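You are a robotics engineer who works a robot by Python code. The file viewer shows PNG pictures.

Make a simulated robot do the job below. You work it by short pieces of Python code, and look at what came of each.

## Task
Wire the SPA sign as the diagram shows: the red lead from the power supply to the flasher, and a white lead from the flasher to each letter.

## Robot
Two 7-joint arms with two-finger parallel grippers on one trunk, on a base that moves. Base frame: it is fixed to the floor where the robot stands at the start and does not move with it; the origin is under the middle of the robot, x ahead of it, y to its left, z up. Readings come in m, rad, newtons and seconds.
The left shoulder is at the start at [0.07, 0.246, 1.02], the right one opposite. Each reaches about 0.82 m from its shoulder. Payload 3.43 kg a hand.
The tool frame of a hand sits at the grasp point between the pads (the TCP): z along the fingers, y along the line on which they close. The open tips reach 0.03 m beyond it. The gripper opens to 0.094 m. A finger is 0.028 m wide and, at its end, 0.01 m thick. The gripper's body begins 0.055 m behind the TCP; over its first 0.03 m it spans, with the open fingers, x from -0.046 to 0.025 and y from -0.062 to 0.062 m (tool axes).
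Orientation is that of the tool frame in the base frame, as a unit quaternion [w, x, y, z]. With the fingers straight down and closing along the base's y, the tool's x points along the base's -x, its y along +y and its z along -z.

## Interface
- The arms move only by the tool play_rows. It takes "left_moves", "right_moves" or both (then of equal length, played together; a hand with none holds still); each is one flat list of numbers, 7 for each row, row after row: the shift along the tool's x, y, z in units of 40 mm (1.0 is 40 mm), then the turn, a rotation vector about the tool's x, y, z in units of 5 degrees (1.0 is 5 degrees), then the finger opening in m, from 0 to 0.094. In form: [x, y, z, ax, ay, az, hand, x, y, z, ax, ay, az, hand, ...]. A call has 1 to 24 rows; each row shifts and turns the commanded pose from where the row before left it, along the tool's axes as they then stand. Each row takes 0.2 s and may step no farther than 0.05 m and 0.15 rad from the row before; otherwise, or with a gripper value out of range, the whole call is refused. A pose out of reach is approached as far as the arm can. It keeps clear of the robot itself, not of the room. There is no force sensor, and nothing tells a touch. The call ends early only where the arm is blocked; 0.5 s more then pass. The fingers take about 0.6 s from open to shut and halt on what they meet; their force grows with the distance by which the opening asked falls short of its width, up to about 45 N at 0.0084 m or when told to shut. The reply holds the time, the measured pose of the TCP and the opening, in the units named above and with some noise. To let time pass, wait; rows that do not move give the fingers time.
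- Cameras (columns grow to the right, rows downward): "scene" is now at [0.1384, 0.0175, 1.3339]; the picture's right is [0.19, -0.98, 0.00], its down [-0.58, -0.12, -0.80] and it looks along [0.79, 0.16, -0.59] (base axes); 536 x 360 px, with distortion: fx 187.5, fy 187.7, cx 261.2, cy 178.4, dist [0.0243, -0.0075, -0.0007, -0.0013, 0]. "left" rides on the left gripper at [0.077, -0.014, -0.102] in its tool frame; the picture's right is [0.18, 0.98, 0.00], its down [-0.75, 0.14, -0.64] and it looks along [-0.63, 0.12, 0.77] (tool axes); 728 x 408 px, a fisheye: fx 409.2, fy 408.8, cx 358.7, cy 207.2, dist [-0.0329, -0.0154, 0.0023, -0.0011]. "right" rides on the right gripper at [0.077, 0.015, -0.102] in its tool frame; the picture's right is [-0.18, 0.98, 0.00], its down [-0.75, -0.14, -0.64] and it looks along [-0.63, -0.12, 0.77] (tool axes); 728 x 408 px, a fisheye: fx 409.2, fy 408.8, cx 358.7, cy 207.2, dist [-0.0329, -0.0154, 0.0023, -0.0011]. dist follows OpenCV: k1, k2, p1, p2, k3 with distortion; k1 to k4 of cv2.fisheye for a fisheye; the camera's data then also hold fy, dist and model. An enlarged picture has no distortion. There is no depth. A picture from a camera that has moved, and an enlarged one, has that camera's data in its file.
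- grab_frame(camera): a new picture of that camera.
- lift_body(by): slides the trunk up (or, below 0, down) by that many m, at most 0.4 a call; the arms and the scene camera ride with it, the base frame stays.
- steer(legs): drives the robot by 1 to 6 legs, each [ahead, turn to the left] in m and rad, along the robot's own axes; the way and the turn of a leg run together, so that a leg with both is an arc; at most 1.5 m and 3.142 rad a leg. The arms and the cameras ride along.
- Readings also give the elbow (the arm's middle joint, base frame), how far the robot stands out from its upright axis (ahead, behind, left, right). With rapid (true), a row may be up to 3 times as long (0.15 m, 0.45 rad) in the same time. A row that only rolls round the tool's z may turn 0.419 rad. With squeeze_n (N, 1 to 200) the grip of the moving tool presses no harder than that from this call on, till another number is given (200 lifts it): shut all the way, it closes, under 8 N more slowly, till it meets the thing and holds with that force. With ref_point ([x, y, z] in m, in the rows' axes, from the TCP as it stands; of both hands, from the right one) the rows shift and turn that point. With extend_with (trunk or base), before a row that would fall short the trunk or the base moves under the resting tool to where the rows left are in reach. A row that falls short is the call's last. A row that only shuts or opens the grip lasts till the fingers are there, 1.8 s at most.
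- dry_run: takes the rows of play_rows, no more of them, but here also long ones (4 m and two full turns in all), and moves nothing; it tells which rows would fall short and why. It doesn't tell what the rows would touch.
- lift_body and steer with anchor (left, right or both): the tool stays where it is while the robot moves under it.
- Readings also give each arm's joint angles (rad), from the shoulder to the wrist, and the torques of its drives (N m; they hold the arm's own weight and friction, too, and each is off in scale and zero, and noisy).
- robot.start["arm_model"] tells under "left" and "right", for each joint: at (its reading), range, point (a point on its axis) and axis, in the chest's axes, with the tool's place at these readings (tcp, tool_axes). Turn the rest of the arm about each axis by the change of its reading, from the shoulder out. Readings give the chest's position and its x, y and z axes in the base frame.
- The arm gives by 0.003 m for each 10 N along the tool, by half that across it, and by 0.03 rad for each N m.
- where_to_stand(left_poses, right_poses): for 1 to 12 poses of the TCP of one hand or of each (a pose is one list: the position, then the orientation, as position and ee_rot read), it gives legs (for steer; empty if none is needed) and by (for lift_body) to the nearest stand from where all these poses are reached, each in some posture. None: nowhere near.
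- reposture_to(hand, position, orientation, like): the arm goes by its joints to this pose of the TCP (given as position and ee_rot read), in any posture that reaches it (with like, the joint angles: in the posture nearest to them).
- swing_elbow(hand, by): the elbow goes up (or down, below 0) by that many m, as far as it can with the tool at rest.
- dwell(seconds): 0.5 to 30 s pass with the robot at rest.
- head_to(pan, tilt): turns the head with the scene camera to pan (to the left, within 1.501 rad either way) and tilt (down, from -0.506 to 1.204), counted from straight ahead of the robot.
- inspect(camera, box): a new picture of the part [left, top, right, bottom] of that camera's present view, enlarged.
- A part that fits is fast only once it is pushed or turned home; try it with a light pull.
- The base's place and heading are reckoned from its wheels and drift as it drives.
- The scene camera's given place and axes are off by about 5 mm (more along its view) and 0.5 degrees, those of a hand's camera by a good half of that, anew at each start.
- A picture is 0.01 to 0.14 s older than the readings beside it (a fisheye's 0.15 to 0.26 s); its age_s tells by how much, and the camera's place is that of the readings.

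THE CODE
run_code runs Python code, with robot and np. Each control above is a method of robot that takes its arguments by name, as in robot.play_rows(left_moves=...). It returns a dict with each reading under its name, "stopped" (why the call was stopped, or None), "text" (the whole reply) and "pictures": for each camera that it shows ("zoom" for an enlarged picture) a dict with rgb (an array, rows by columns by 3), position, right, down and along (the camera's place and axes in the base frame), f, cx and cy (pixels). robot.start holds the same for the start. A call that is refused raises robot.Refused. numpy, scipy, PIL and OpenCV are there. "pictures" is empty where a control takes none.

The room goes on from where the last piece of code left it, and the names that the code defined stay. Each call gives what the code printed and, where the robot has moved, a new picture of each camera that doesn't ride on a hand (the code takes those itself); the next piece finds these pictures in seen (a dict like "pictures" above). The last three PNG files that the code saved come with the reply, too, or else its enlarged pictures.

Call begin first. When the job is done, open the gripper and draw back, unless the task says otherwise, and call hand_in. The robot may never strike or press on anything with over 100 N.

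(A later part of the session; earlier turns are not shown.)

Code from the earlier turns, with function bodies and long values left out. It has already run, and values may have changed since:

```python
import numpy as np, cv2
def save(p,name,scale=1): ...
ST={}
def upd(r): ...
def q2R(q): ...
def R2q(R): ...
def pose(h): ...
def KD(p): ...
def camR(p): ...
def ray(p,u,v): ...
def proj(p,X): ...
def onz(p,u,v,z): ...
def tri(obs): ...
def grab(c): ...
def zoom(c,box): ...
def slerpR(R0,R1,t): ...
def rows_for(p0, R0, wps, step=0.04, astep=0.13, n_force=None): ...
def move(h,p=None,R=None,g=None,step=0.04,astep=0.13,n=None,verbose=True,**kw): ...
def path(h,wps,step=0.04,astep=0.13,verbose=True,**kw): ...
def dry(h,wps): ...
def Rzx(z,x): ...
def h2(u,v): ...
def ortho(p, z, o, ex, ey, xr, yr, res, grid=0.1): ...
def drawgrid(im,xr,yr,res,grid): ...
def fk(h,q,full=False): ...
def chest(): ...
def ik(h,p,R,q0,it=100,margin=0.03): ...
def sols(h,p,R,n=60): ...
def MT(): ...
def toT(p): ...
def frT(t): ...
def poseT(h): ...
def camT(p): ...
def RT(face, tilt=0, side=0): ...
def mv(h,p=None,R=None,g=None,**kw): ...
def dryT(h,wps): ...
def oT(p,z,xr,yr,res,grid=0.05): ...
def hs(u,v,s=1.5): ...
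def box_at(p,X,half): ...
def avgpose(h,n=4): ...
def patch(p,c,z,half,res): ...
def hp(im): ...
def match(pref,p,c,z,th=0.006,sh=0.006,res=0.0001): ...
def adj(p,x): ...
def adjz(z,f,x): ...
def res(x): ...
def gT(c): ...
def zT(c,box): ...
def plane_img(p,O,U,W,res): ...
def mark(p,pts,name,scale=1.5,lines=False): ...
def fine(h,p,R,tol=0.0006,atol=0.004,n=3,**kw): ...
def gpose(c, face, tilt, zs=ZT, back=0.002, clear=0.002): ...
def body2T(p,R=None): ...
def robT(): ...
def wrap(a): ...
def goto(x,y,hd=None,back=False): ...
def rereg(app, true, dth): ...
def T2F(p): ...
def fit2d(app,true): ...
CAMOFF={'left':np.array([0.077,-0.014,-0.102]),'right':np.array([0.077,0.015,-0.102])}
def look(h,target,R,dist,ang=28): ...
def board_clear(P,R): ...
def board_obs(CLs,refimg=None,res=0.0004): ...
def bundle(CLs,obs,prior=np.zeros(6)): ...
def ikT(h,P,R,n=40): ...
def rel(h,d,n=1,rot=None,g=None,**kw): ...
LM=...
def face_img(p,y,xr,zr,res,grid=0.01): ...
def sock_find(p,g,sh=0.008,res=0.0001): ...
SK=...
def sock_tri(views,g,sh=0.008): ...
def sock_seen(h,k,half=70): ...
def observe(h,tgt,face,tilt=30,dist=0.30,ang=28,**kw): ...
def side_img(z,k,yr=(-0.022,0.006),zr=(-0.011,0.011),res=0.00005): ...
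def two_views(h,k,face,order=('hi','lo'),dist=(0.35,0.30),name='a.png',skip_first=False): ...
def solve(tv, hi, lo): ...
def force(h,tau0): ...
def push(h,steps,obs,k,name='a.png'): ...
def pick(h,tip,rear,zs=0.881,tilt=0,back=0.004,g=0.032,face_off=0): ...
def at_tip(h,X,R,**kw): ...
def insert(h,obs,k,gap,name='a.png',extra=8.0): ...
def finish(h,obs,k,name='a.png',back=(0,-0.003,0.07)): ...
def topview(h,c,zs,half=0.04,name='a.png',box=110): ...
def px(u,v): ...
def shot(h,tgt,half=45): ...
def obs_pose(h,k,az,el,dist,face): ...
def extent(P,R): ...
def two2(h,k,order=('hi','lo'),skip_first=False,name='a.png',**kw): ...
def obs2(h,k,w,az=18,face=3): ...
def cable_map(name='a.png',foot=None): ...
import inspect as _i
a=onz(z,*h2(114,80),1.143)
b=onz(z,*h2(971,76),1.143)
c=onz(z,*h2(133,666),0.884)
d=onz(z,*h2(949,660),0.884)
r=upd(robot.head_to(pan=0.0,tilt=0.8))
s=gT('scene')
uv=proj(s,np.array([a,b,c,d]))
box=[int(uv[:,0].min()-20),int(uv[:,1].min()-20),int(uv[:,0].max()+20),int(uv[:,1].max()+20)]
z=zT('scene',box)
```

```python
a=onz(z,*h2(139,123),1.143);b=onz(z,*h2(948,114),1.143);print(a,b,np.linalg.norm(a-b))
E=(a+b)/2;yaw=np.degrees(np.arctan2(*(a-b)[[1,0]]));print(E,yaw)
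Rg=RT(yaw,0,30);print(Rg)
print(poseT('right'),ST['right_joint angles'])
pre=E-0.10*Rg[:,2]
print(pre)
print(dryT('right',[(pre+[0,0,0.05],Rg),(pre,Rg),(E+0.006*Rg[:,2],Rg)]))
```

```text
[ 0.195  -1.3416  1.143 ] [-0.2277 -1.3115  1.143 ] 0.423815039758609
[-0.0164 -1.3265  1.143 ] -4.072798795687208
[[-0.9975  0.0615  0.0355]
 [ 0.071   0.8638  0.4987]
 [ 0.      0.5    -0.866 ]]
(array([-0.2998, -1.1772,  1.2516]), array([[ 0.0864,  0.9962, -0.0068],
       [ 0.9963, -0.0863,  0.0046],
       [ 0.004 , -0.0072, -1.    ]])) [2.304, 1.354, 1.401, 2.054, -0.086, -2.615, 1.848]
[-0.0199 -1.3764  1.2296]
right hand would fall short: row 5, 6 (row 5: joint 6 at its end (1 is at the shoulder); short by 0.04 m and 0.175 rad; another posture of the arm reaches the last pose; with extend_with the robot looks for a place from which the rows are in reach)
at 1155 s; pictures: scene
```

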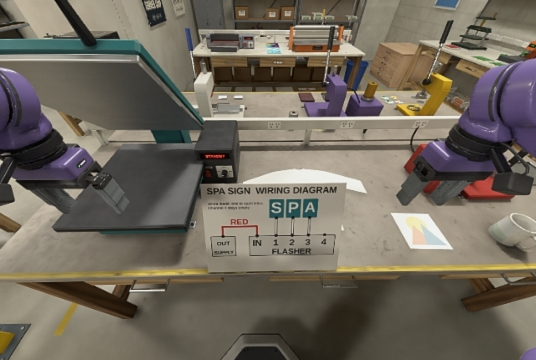

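```python
print(ST['trunk travel left (down, up)'])
for j in robot.start['arm_model']['right']['joints'] if 'joints' in robot.start['arm_model']['right'] else []: print(j['range'])
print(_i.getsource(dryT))
print(dryT('right',[(pre,Rg),(E+0.006*Rg[:,2],Rg)]))
print(dryT('right',[(E-0.06*Rg[:,2],Rg),(E+0.006*Rg[:,2],Rg)]))
print(dryT('right',[(E+0.006*Rg[:,2],Rg)]))
print(dryT('right',[(E+0.006*Rg[:,2]+[0,0.08,0.12],Rg)]))
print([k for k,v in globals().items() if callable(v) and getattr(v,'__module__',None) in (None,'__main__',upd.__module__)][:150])
```

```text
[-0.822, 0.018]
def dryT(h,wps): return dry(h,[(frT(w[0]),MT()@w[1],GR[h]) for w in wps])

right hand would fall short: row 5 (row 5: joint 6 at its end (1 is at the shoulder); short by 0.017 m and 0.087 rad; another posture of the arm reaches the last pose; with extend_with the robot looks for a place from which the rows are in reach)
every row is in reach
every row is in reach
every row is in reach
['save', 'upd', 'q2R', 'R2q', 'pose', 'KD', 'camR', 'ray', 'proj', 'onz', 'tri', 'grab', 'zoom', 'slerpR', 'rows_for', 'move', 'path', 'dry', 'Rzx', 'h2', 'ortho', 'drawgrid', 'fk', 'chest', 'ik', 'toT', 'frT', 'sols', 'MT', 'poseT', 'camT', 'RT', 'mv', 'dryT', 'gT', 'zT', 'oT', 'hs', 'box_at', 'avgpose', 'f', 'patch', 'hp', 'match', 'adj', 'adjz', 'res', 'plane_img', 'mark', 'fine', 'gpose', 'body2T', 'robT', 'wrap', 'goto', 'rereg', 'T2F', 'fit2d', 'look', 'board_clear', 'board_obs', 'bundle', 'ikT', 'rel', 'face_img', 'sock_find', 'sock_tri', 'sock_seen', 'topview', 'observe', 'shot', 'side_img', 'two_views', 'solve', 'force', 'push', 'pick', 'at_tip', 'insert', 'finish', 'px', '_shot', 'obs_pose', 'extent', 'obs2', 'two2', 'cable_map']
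at 1155 s; pictures: scene
```

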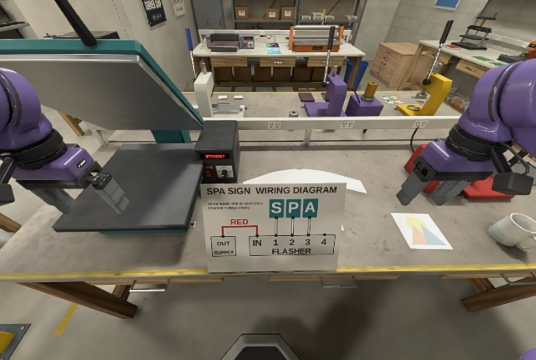

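```python
print(dryT('right',[(E+[0,0.01,0.11],Rg),(E-0.065*Rg[:,2],Rg),(E+0.006*Rg[:,2],Rg)]))
mv('right',E+[0,0.01,0.11],Rg,g=0.06)
upd(robot.dwell(seconds=0.6))
p=gT('right');mark(p,[a,b,E,E+(a-b)*0.1,E-(a-b)*0.1,E+(a-b)*0.25,E-(a-b)*0.25],'a.png',1.5)
```

```text
every row is in reach
right T [-0.0163 -1.3148  1.252 ] err [ 0.0001  0.0017 -0.001 ] aerr 0.007 w 0.0604 q [ 2.05  0.12  1.28  0.94  0.55 -2.76  0.52] []
at 1159 s; pictures: scene, a.png
```

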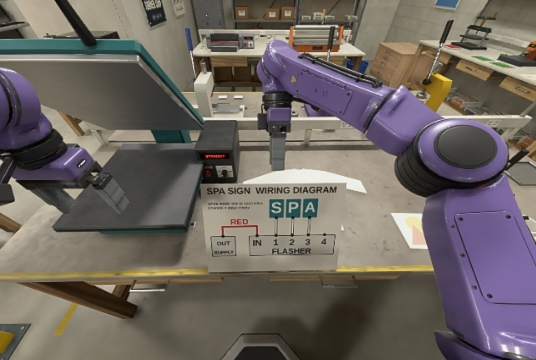

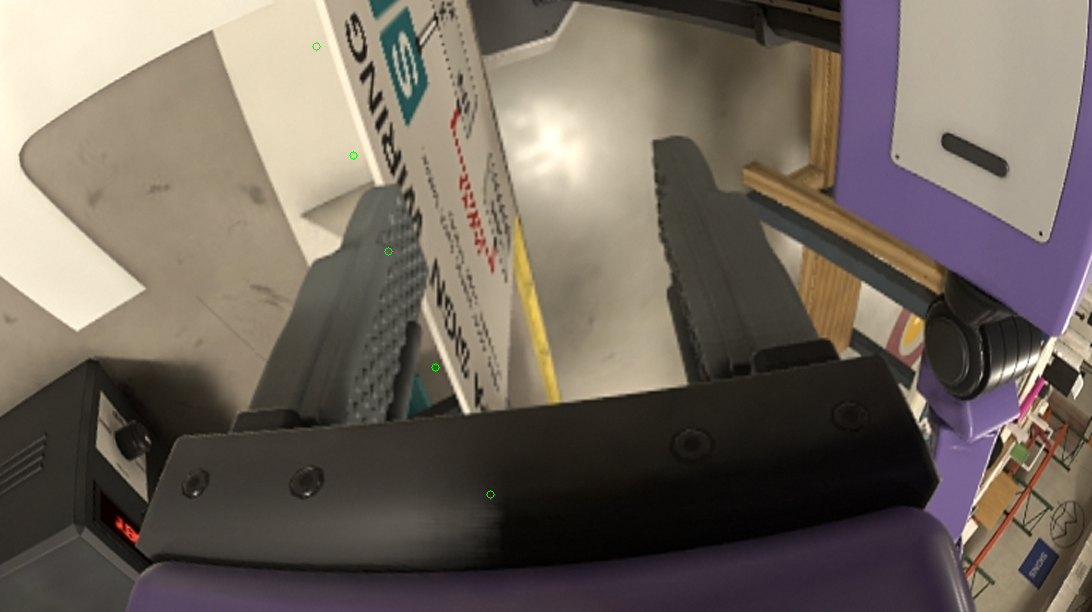

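```python
def edge_off(p,pix):
    out=[]
    for u,v in pix:
        o,d=ray(p,*hs(u,v));t=(1.143-o[2])/d[2];P=o+t*d;out.append((P-E)@RT(yaw)[:,1])
    return np.array(out)
print(edge_off(p,[(331,46),(371,155),(448,367)]))
E2=E+RT(yaw)[:,1]*0.005
mv('right',E2-0.06*Rg[:,2],Rg,g=0.06,step=0.02)
upd(robot.dwell(seconds=0.6))
p=gT('right');mark(p,[E2+(a-b)*k for k in(-0.2,-0.1,-0.05,0,0.05,0.1,0.2,0.3)],'a.png',1.5)
```

```text
[0.0049 0.0062 0.0056]
right T [-0.0188 -1.3507  1.1938] err [-0.0007  0.0007 -0.0012] aerr 0.008 w 0.0604 q [ 1.98 -0.    1.09  0.76  0.47 -2.63  0.23] []
at 1162 s; pictures: scene, a.png
```

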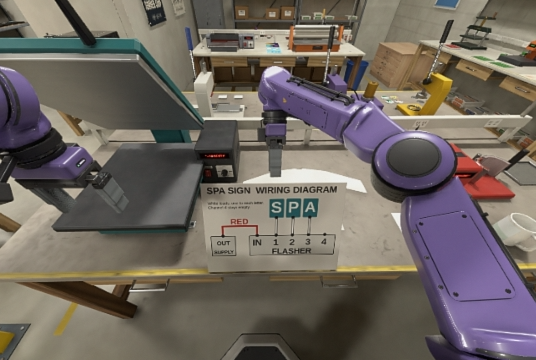

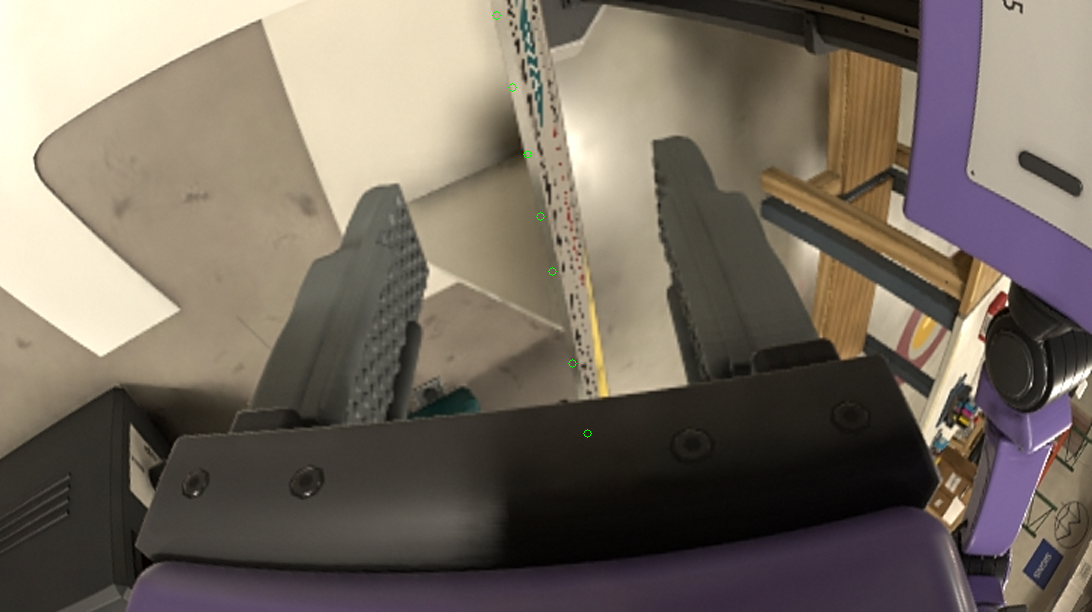

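```python
mv('right',E2+0.006*Rg[:,2],Rg,g=0.06,step=0.012)
upd(robot.dwell(seconds=0.5));tau_free=np.array(ST['right_joint torques'])
rel('right',[0,0,0],1,g=0.015);rel('right',[0,0,0],1,g=0.0,squeeze_n=200);upd(robot.dwell(seconds=0.6))
print(ST['right_gripper_width'],force('right',tau_free),poseT('right')[0])
Pg=poseT('right')[0]
rel('right',[0,0,0.03],4);upd(robot.dwell(seconds=0.6))
print(ST['right_gripper_width'],force('right',tau_free),poseT('right')[0])
z=zT('scene',box);save(z,'a.png',2)
p=gT('right');save(p,'b.png',1.5)
```

```text
right T [-0.0166 -1.3167  1.1395] err [-0.0008  0.0018  0.0017] aerr 0.006 w 0.0604 q [ 1.94  0.16  1.15  1.11  0.11 -2.25  0.07] []
0.007 [-0.2089  0.091  -0.6475] [-0.0164 -1.317   1.1393]
0.007 [-1.8648  0.8791  3.0536] [-0.0169 -1.321   1.1694]
at 1168 s; pictures: scene, a.png, b.png
```

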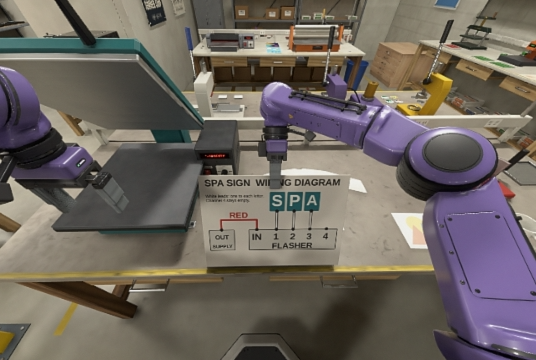

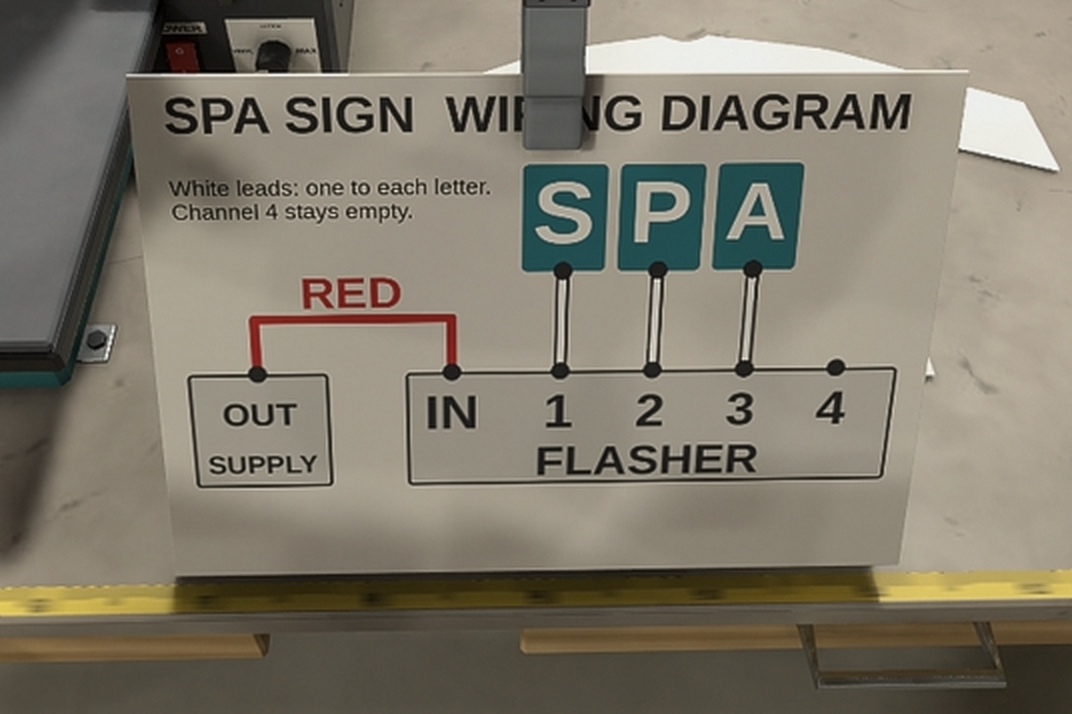

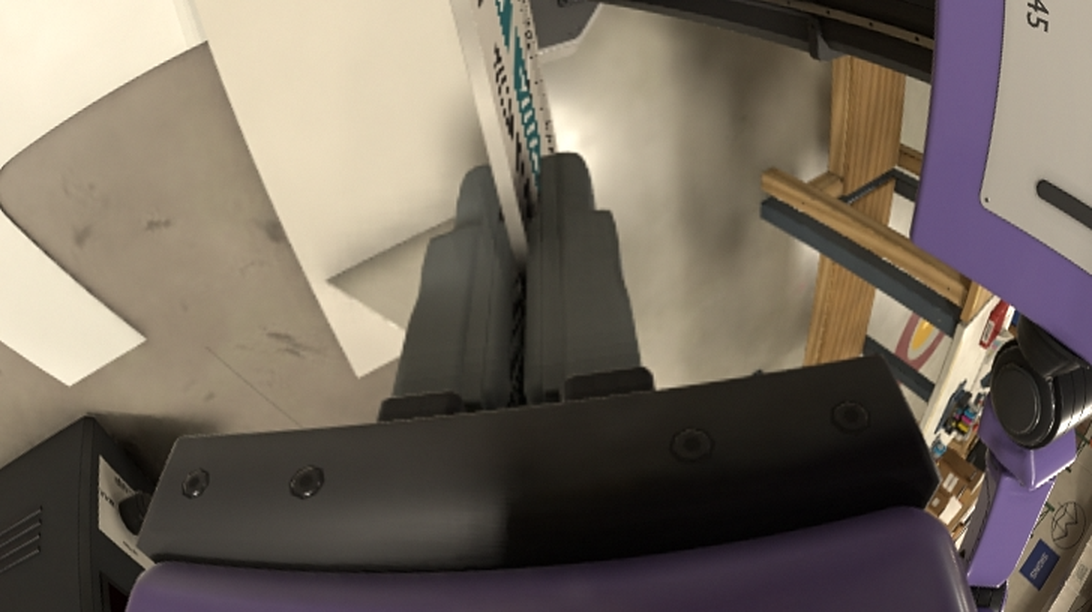

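```python
n=RT(yaw)[:,1]
rel('right',n*0.08+np.array([0,0,0.09]),8);upd(robot.dwell(seconds=0.5))
print(poseT('right')[0],ST['right_joint angles'],ST['right_gripper_width'])
r=upd(robot.steer(legs=[[-0.25,0]]));print(r['stopped'],robT(),ST['stands out'])
s=gT('scene');save(s,'a.png',2)
```

```text
[-0.0107 -1.2393  1.2597] [2.258, 0.274, 1.169, 1.381, 0.405, -2.33, 0.288] 0.0071
None [  0.0841  -0.584  265.1838] [0.565, 0.272, 0.597, 0.375]
at 1173 s; pictures: scene, a.png
```

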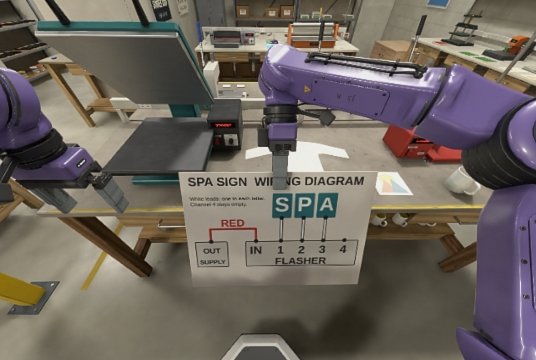

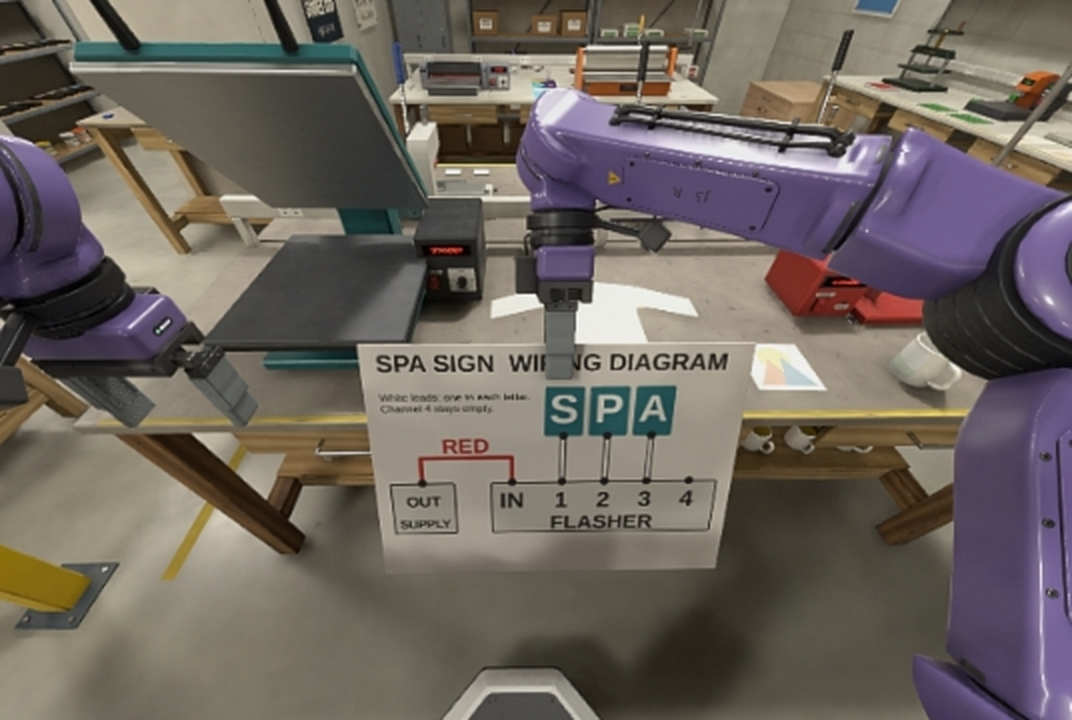

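```python
goto(0.35,-0.585,91)
r=upd(robot.head_to(pan=0.0,tilt=0.65))
print(ST['right_gripper_width'],poseT('right')[0])
s=gT('scene');mark(s,[LM['flL'],LM['flR'],LM['psL'],SK['S'],SK['P'],SK['A'],[-0.01,0,0.88],[1.09,0,0.88]],'a.png',2)
```

```text
goto None [ 0.3491 -0.5953 85.6761]
0.0071 [ 0.4172 -0.1817  1.259 ]
at 1184 s; pictures: scene, a.png
```

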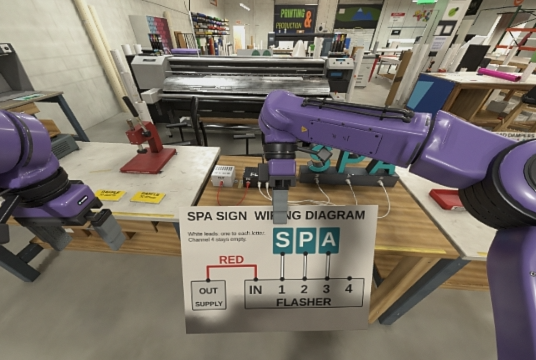

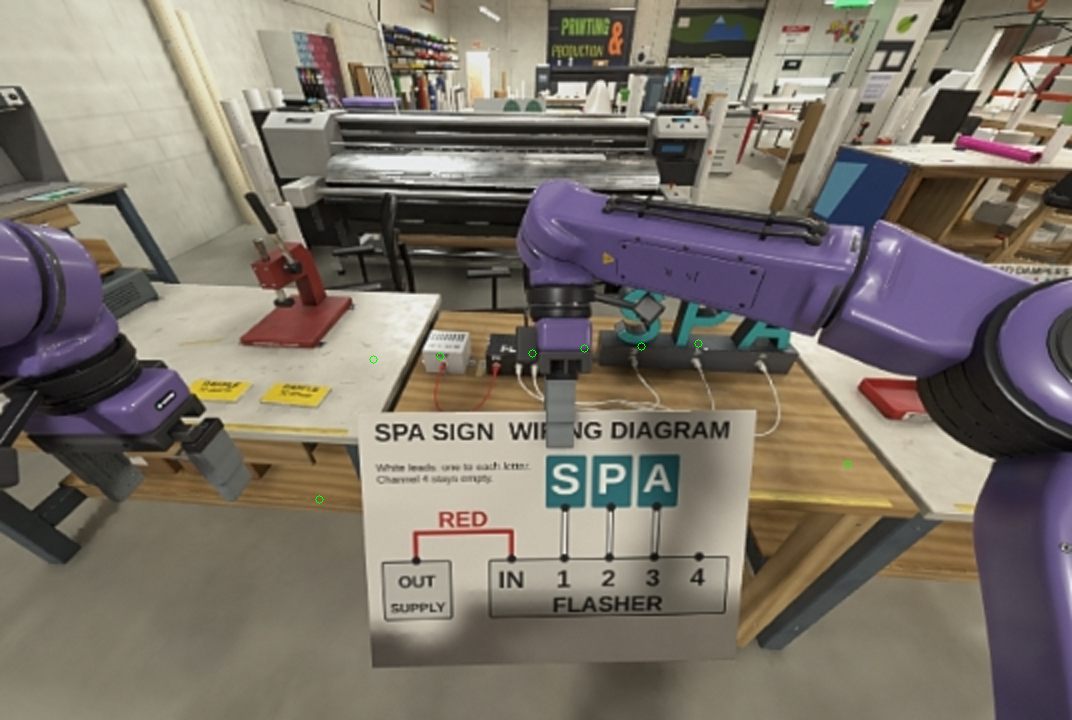

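```python
z1=zT('scene',[200,150,290,210]);save(z1,'a.png',2)
z2=zT('scene',[300,150,405,220]);save(z2,'b.png',2)
```

```text
at 1184 s; pictures: a.png, b.png
```

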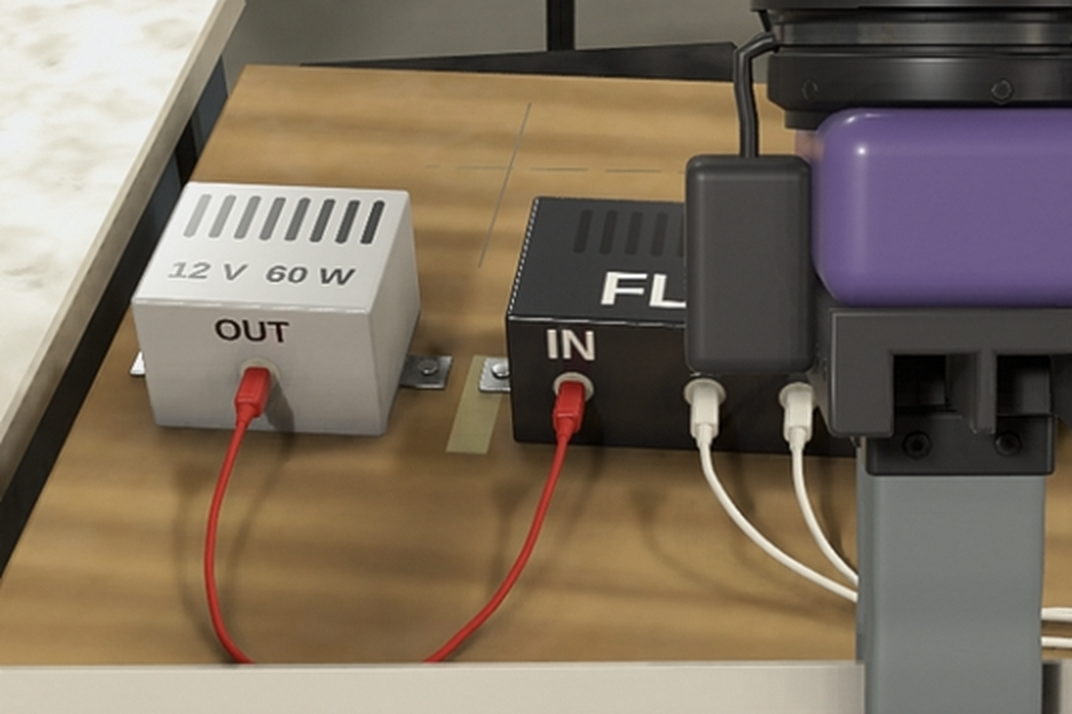

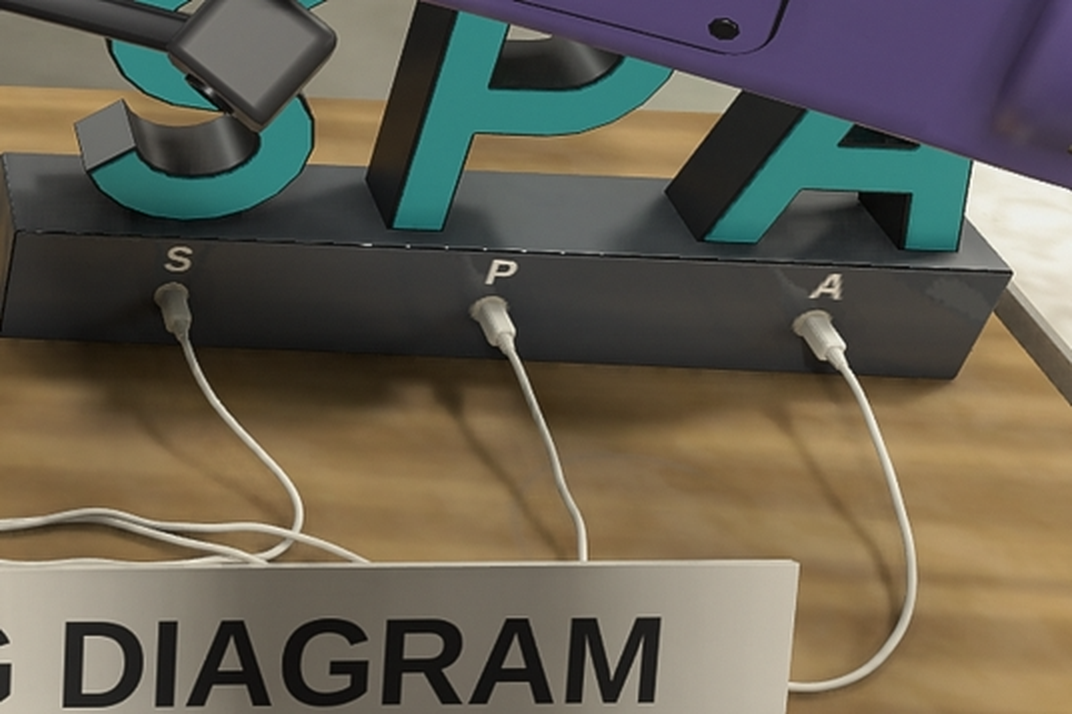

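```python
app=[onz(z1,*h2(132,301),0.954),onz(z1,*h2(507,317),0.954),onz(z1,*h2(258,377),0.916),onz(z1,*h2(573,389),0.9163),onz(z1,*h2(705,394),0.917),
     onz(z2,*h2(173,297),0.9178),onz(z2,*h2(489,311),0.9175),onz(z2,*h2(812,326),0.9172)]
true=[LM['psL'],LM['flL'],SK['OUT'],SK['IN'],SK['1'],SK['S'],SK['P'],SK['A']]
print(np.array(app))
rereg(*fit2d(app,true));print(robT(),poseT('right'))
```

```text
[[0.1513 0.3792 0.954 ]
 [0.3206 0.3543 0.954 ]
 [0.204  0.3679 0.916 ]
 [0.3484 0.3477 0.9163]
 [0.4083 0.3387 0.917 ]
 [0.7281 0.3496 0.9178]
 [0.8945 0.325  0.9175]
 [1.0611 0.2997 0.9172]]
dth -0.14633412892946548 shift [ 0.1235 -0.0281] res [[-0.0017, 0.0003], [-0.0016, 0.0008], [-0.0011, -0.0008], [0.0008, 0.0], [0.0013, 0.0002], [0.0015, -0.0009], [0.0009, 0.0006], [-0.0001, -0.0002]]
[ 0.3644 -0.5812 93.9459] (array([ 0.3716, -0.1621,  1.259 ]), array([[ 0.9963,  0.0775,  0.0372],
       [ 0.0858, -0.8625, -0.4988],
       [-0.0066,  0.5001, -0.8659]]))
at 1184 s; pictures: none, as the robot has not moved
```

```python
r=upd(robot.steer(legs=[[0,float(np.radians(-5.0))],[0.33,0]]));print(r['stopped'],robT(),poseT('right'))
r=upd(robot.head_to(pan=0.0,tilt=0.85))
s=gT('scene');mark(s,[LM['flL'],LM['flR'],LM['psL'],SK['OUT'],SK['S'],SK['P'],SK['A'],[-0.01,0,0.88],[1.09,0,0.88]],'a.png',2)
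p=gT('right');mark(p,[LM['flL'],LM['flR'],LM['psL']]+[SK[k] for k in SK],'b.png',1.5)
```

```text
None [ 0.3662 -0.2398 89.5341] (array([0.4067, 0.1728, 1.2593]), array([[ 0.9999,  0.0109, -0.0013],
       [ 0.0088, -0.8668, -0.4986],
       [-0.0065,  0.4985, -0.8669]]))
at 1188 s; pictures: scene, a.png, b.png
```

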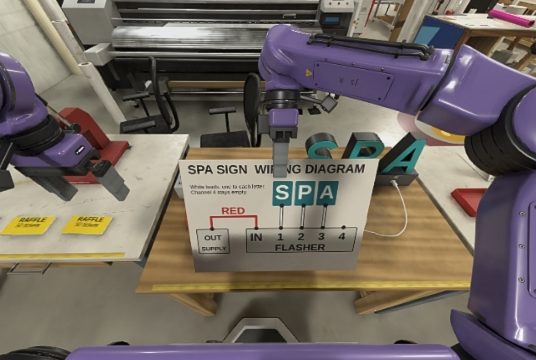

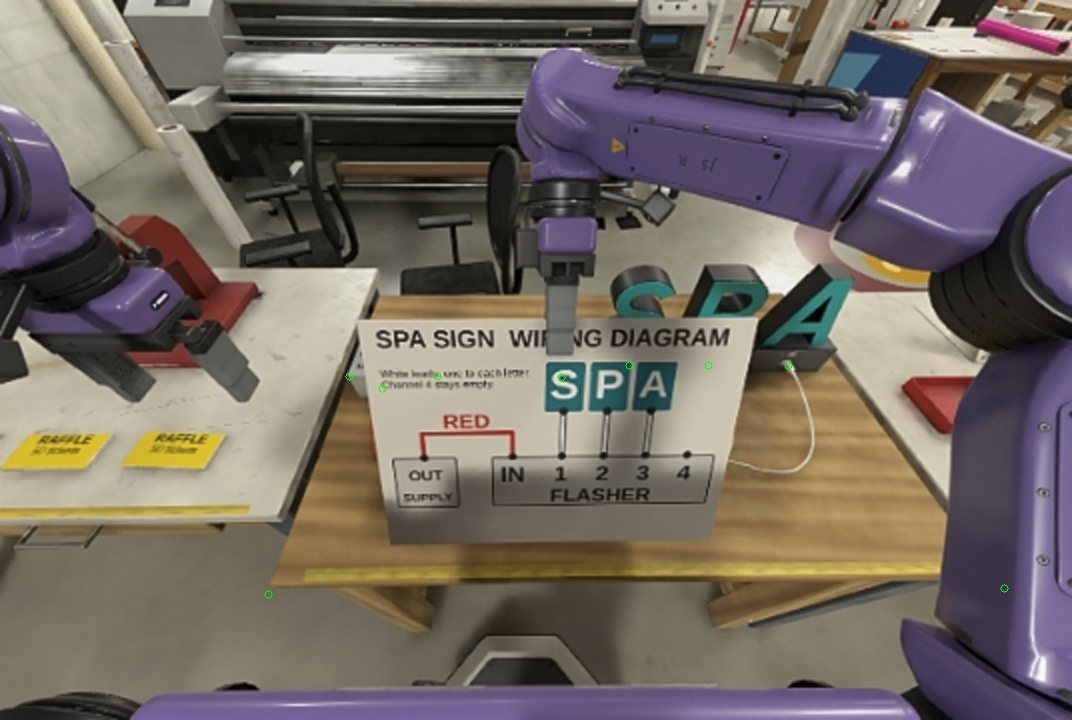

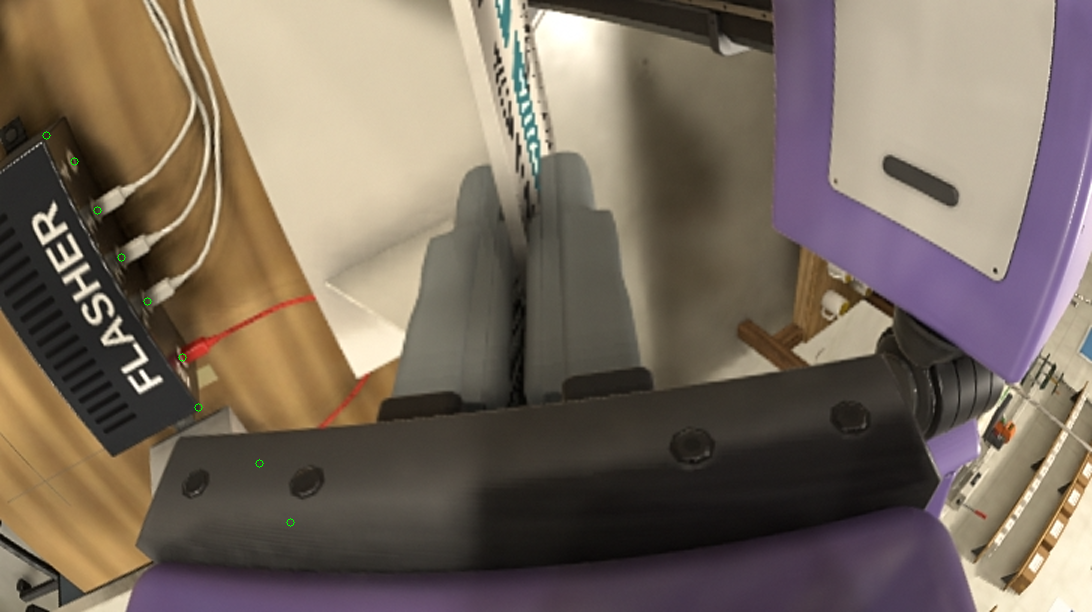

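```python
z=zT('scene',[165,140,395,290]);save(z,'a.png',2)
print(onz(p,*hs(359,378),1.005), [onz(p,*hs(u,v),1.005) for u,v in [(193,0),(270,200)]])
# left-hand view from the left side
Rl=RT(10,20,0);tgt=np.array([0.30,0.26,0.89])
Pl=look('left',tgt,Rl,0.33,ang=35); print(Pl, Pl+Rl@CAMOFF['left']); print(extent(Pl,Rl))
print(dryT('left',[(Pl+[0,0,0.12],Rl),(Pl,Rl)]))
```

```text
[0.1925 0.2206 1.005 ] [array([0.4767, 0.224 , 1.005 ]), array([0.3458, 0.2231, 1.005 ])]
[0.137  0.2455 1.0098] [0.0338 0.2131 1.0793]
(array([0.006, 0.174, 0.977]), array([0.172, 0.314, 1.077]))
every row is in reach
at 1188 s; pictures: scene, a.png
```

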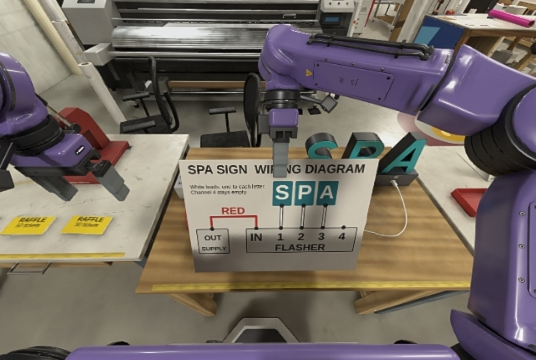

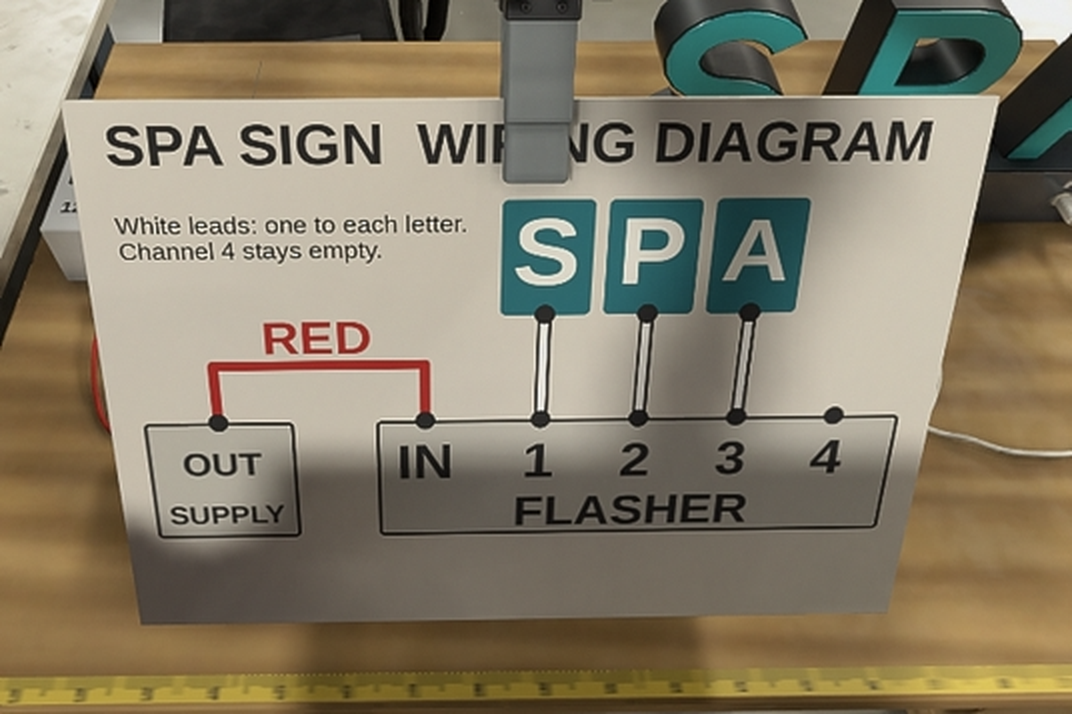

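```python
for n_,(u,v),zz in [('TR',(63,101),1.263),('TL',(999,96),1.263),('BR',(141,624),1.002),('BL',(889,611),1.002)]:
    print(n_,onz(z,*h2(u,v),zz))
Rl=RT(5,20,0);Pl=np.array([0.075,0.245,1.06]);print(extent(Pl,Rl))
print(dryT('left',[(Pl+[0,0,0.14],Rl),(Pl,Rl)]))
mv('left',Pl+[0,0,0.14],Rl);mv('left',Pl,Rl,step=0.03)
rel('right',[0.003,-0.005,-0.10],8);upd(robot.dwell(seconds=0.8))
print(poseT('right'),ST['right_joint angles'])
p=gT('left');save(p,'a.png',1.5)
p2=gT('right');save(p2,'b.png',1.5)
```

```text
TR [0.1944 0.1828 1.263 ]
TL [0.6197 0.1834 1.263 ]
BR [0.1949 0.0327 1.002 ]
BL [0.6184 0.0369 1.002 ]
(array([-0.057,  0.177,  1.027]), array([0.105, 0.312, 1.127]))
every row is in reach
left T [0.0741 0.2455 1.1993] err [-0.0009  0.0005 -0.0007] aerr 0.008 w 0.0942 q [ 2.19  1.19  1.22  1.75 -0.43 -1.87 -0.31] []
left T [0.0759 0.2429 1.0613] err [ 0.0009 -0.0021  0.0013] aerr 0.005 w 0.0942 q [ 1.9   1.26  1.19  1.86 -0.78 -1.51 -0.52] []
(array([0.4096, 0.1694, 1.1611]), array([[ 0.9999,  0.0154, -0.0007],
       [ 0.013 , -0.8654, -0.501 ],
       [-0.0083,  0.5009, -0.8655]])) [2.093, 0.34, 1.162, 1.548, 0.063, -2.033, 0.129]
at 1196 s; pictures: scene, a.png, b.png
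```

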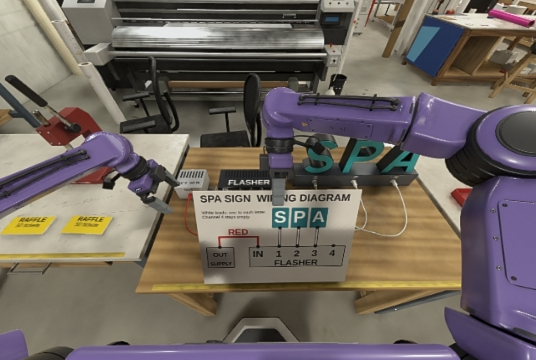

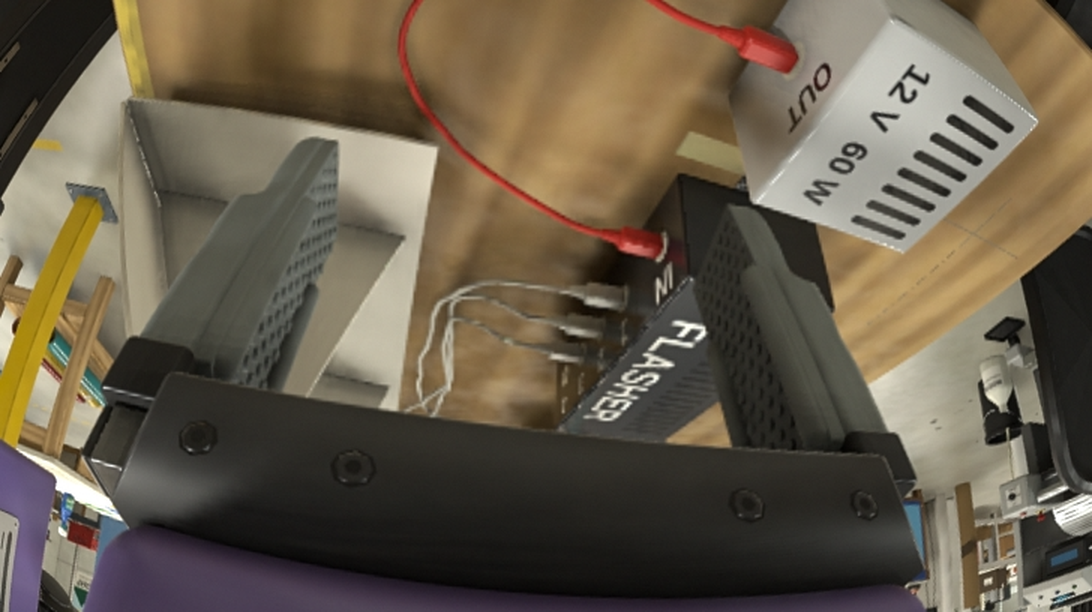

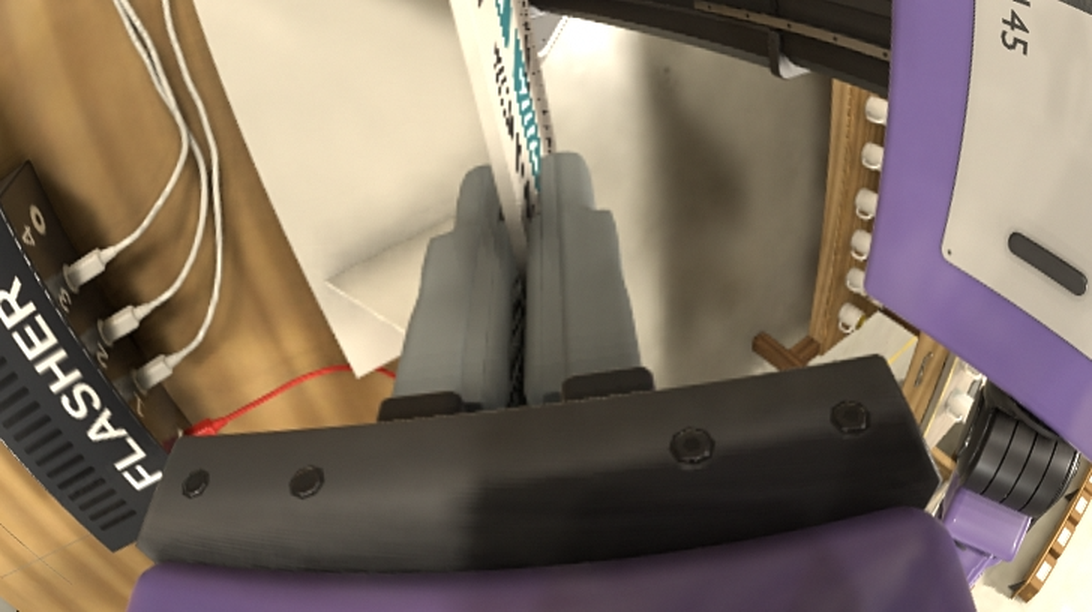

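```python
rel('right',[0,0,-0.012],3);upd(robot.dwell(seconds=0.7));tau0=np.array(ST['right_joint torques']);print(poseT('right')[0])
for i in range(6):
    rel('right',[0,0,-0.002],2);upd(robot.dwell(seconds=0.6));F=force('right',tau0);print(poseT('right')[0],F.round(1))
    if F[2]<-4 or poseT('right')[0][2]<1.1400: break
p=gT('left');save(p,'a.png',1.5)
z=zT('scene',[165,160,395,310]);save(z,'b.png',2)
```

```text
[0.4099 0.1686 1.1485]
[0.4098 0.168  1.1461] [0.1 0.1 0.1]
[0.41   0.1687 1.1441] [-0.2 -0.1 -0. ]
[0.4084 0.1686 1.1411] [ 0.7 -0.1  0. ]
[0.409  0.1694 1.1402] [ 0.7 -0.2 -0.8]
[0.4093 0.1679 1.1389] [-0.   0.4 -3.4]
at 1204 s; pictures: scene, a.png, b.png
```

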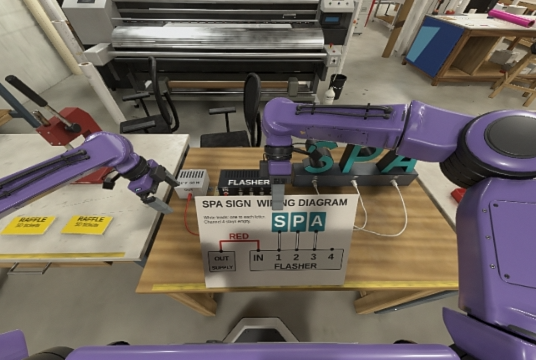

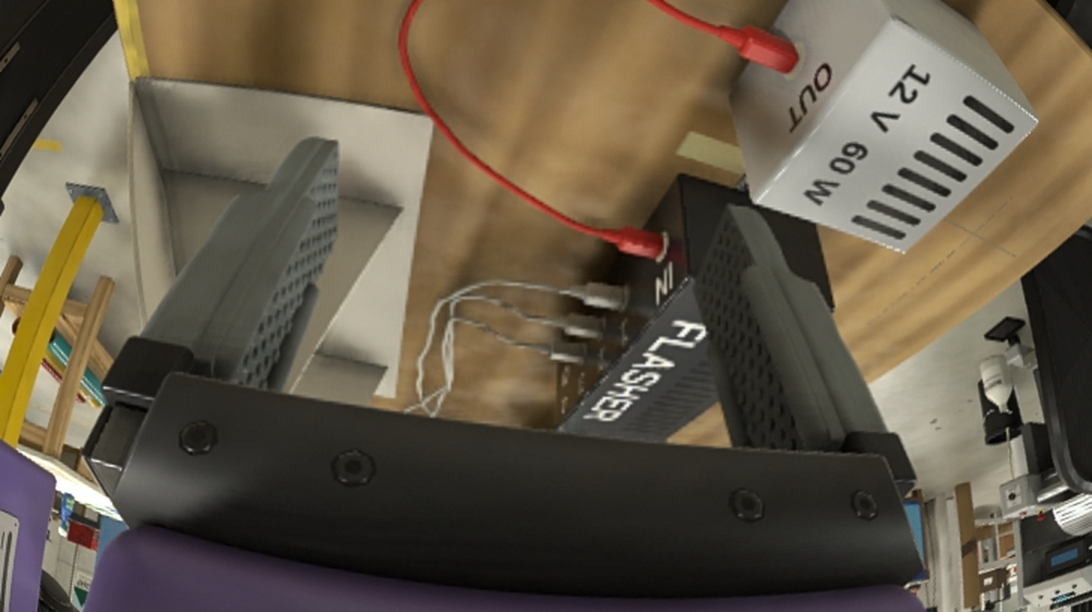

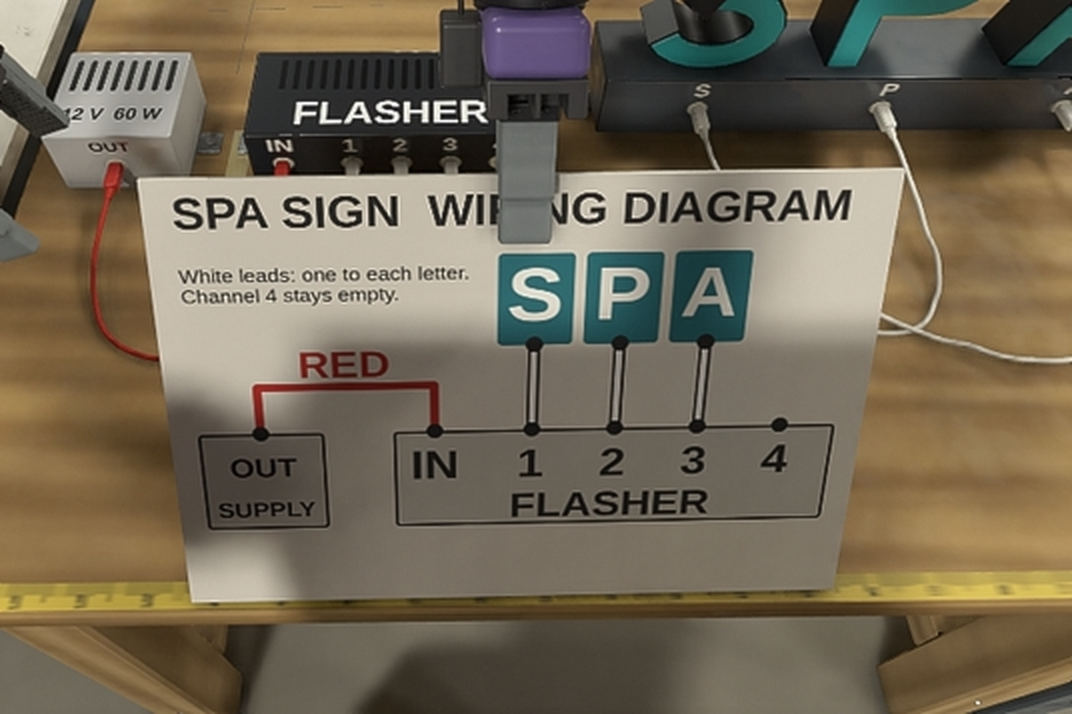

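```python
rel('right',[0,0.035,0],10);upd(robot.dwell(seconds=0.7));print(poseT('right')[0],force('right',tau0).round(1))
p=gT('left');save(p,'a.png',1.5)
p2=gT('right');save(p2,'b.png',1.5)
```

```text
[0.4091 0.202  1.1399] [ 1.1  0.4 -0.5]
at 1207 s; pictures: scene, a.png, b.png
```

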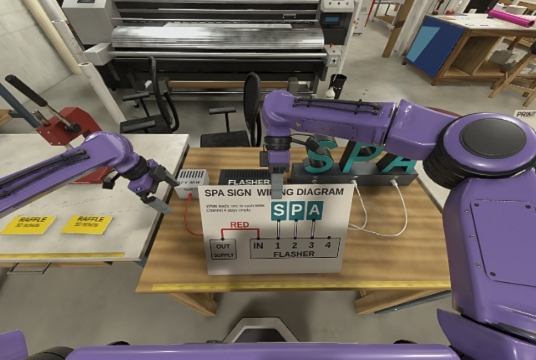

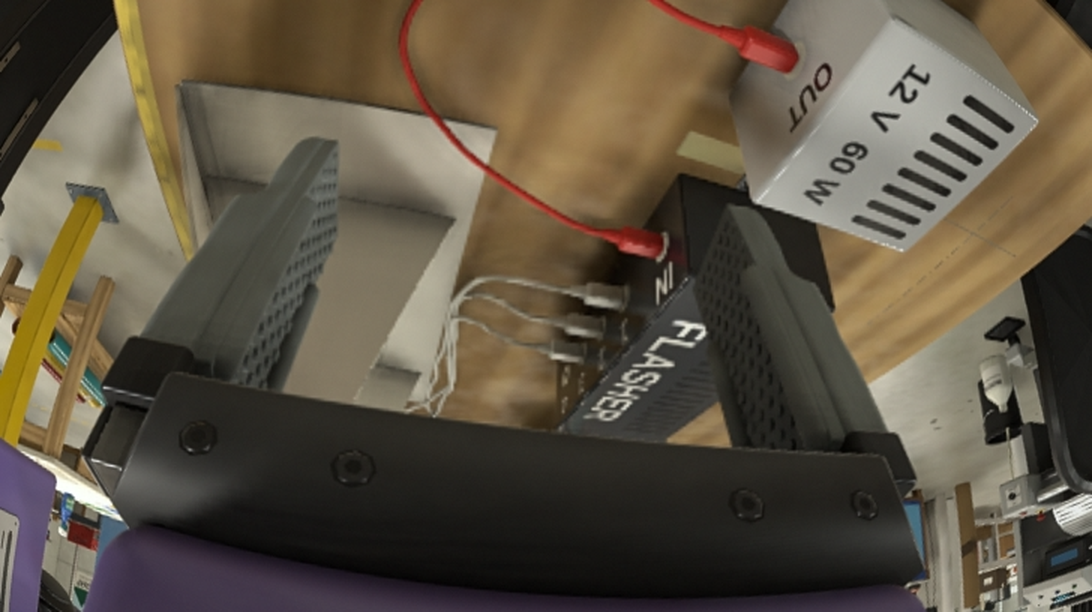

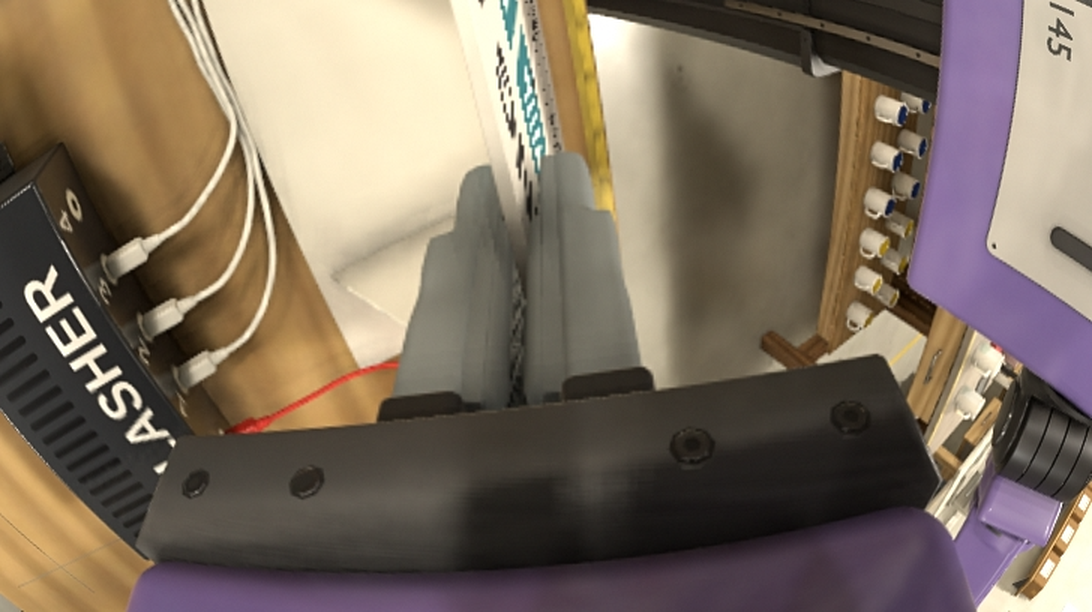

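```python
rel('right',[-0.005,0.033,-0.0007],12,rot=[0,0,np.radians(-2)]);upd(robot.dwell(seconds=0.7));print(poseT('right')[0],force('right',tau0).round(1))
p=gT('left');save(p,'a.png',1.5)
p2=gT('right');save(p2,'b.png',1.5)
z=zT('scene',[165,150,395,300]);save(z,'c.png',2)
```

```text
[0.4048 0.2351 1.139 ] [ 1.2  1.6 -2.1]
at 1211 s; pictures: scene, a.png, b.png, c.png
```

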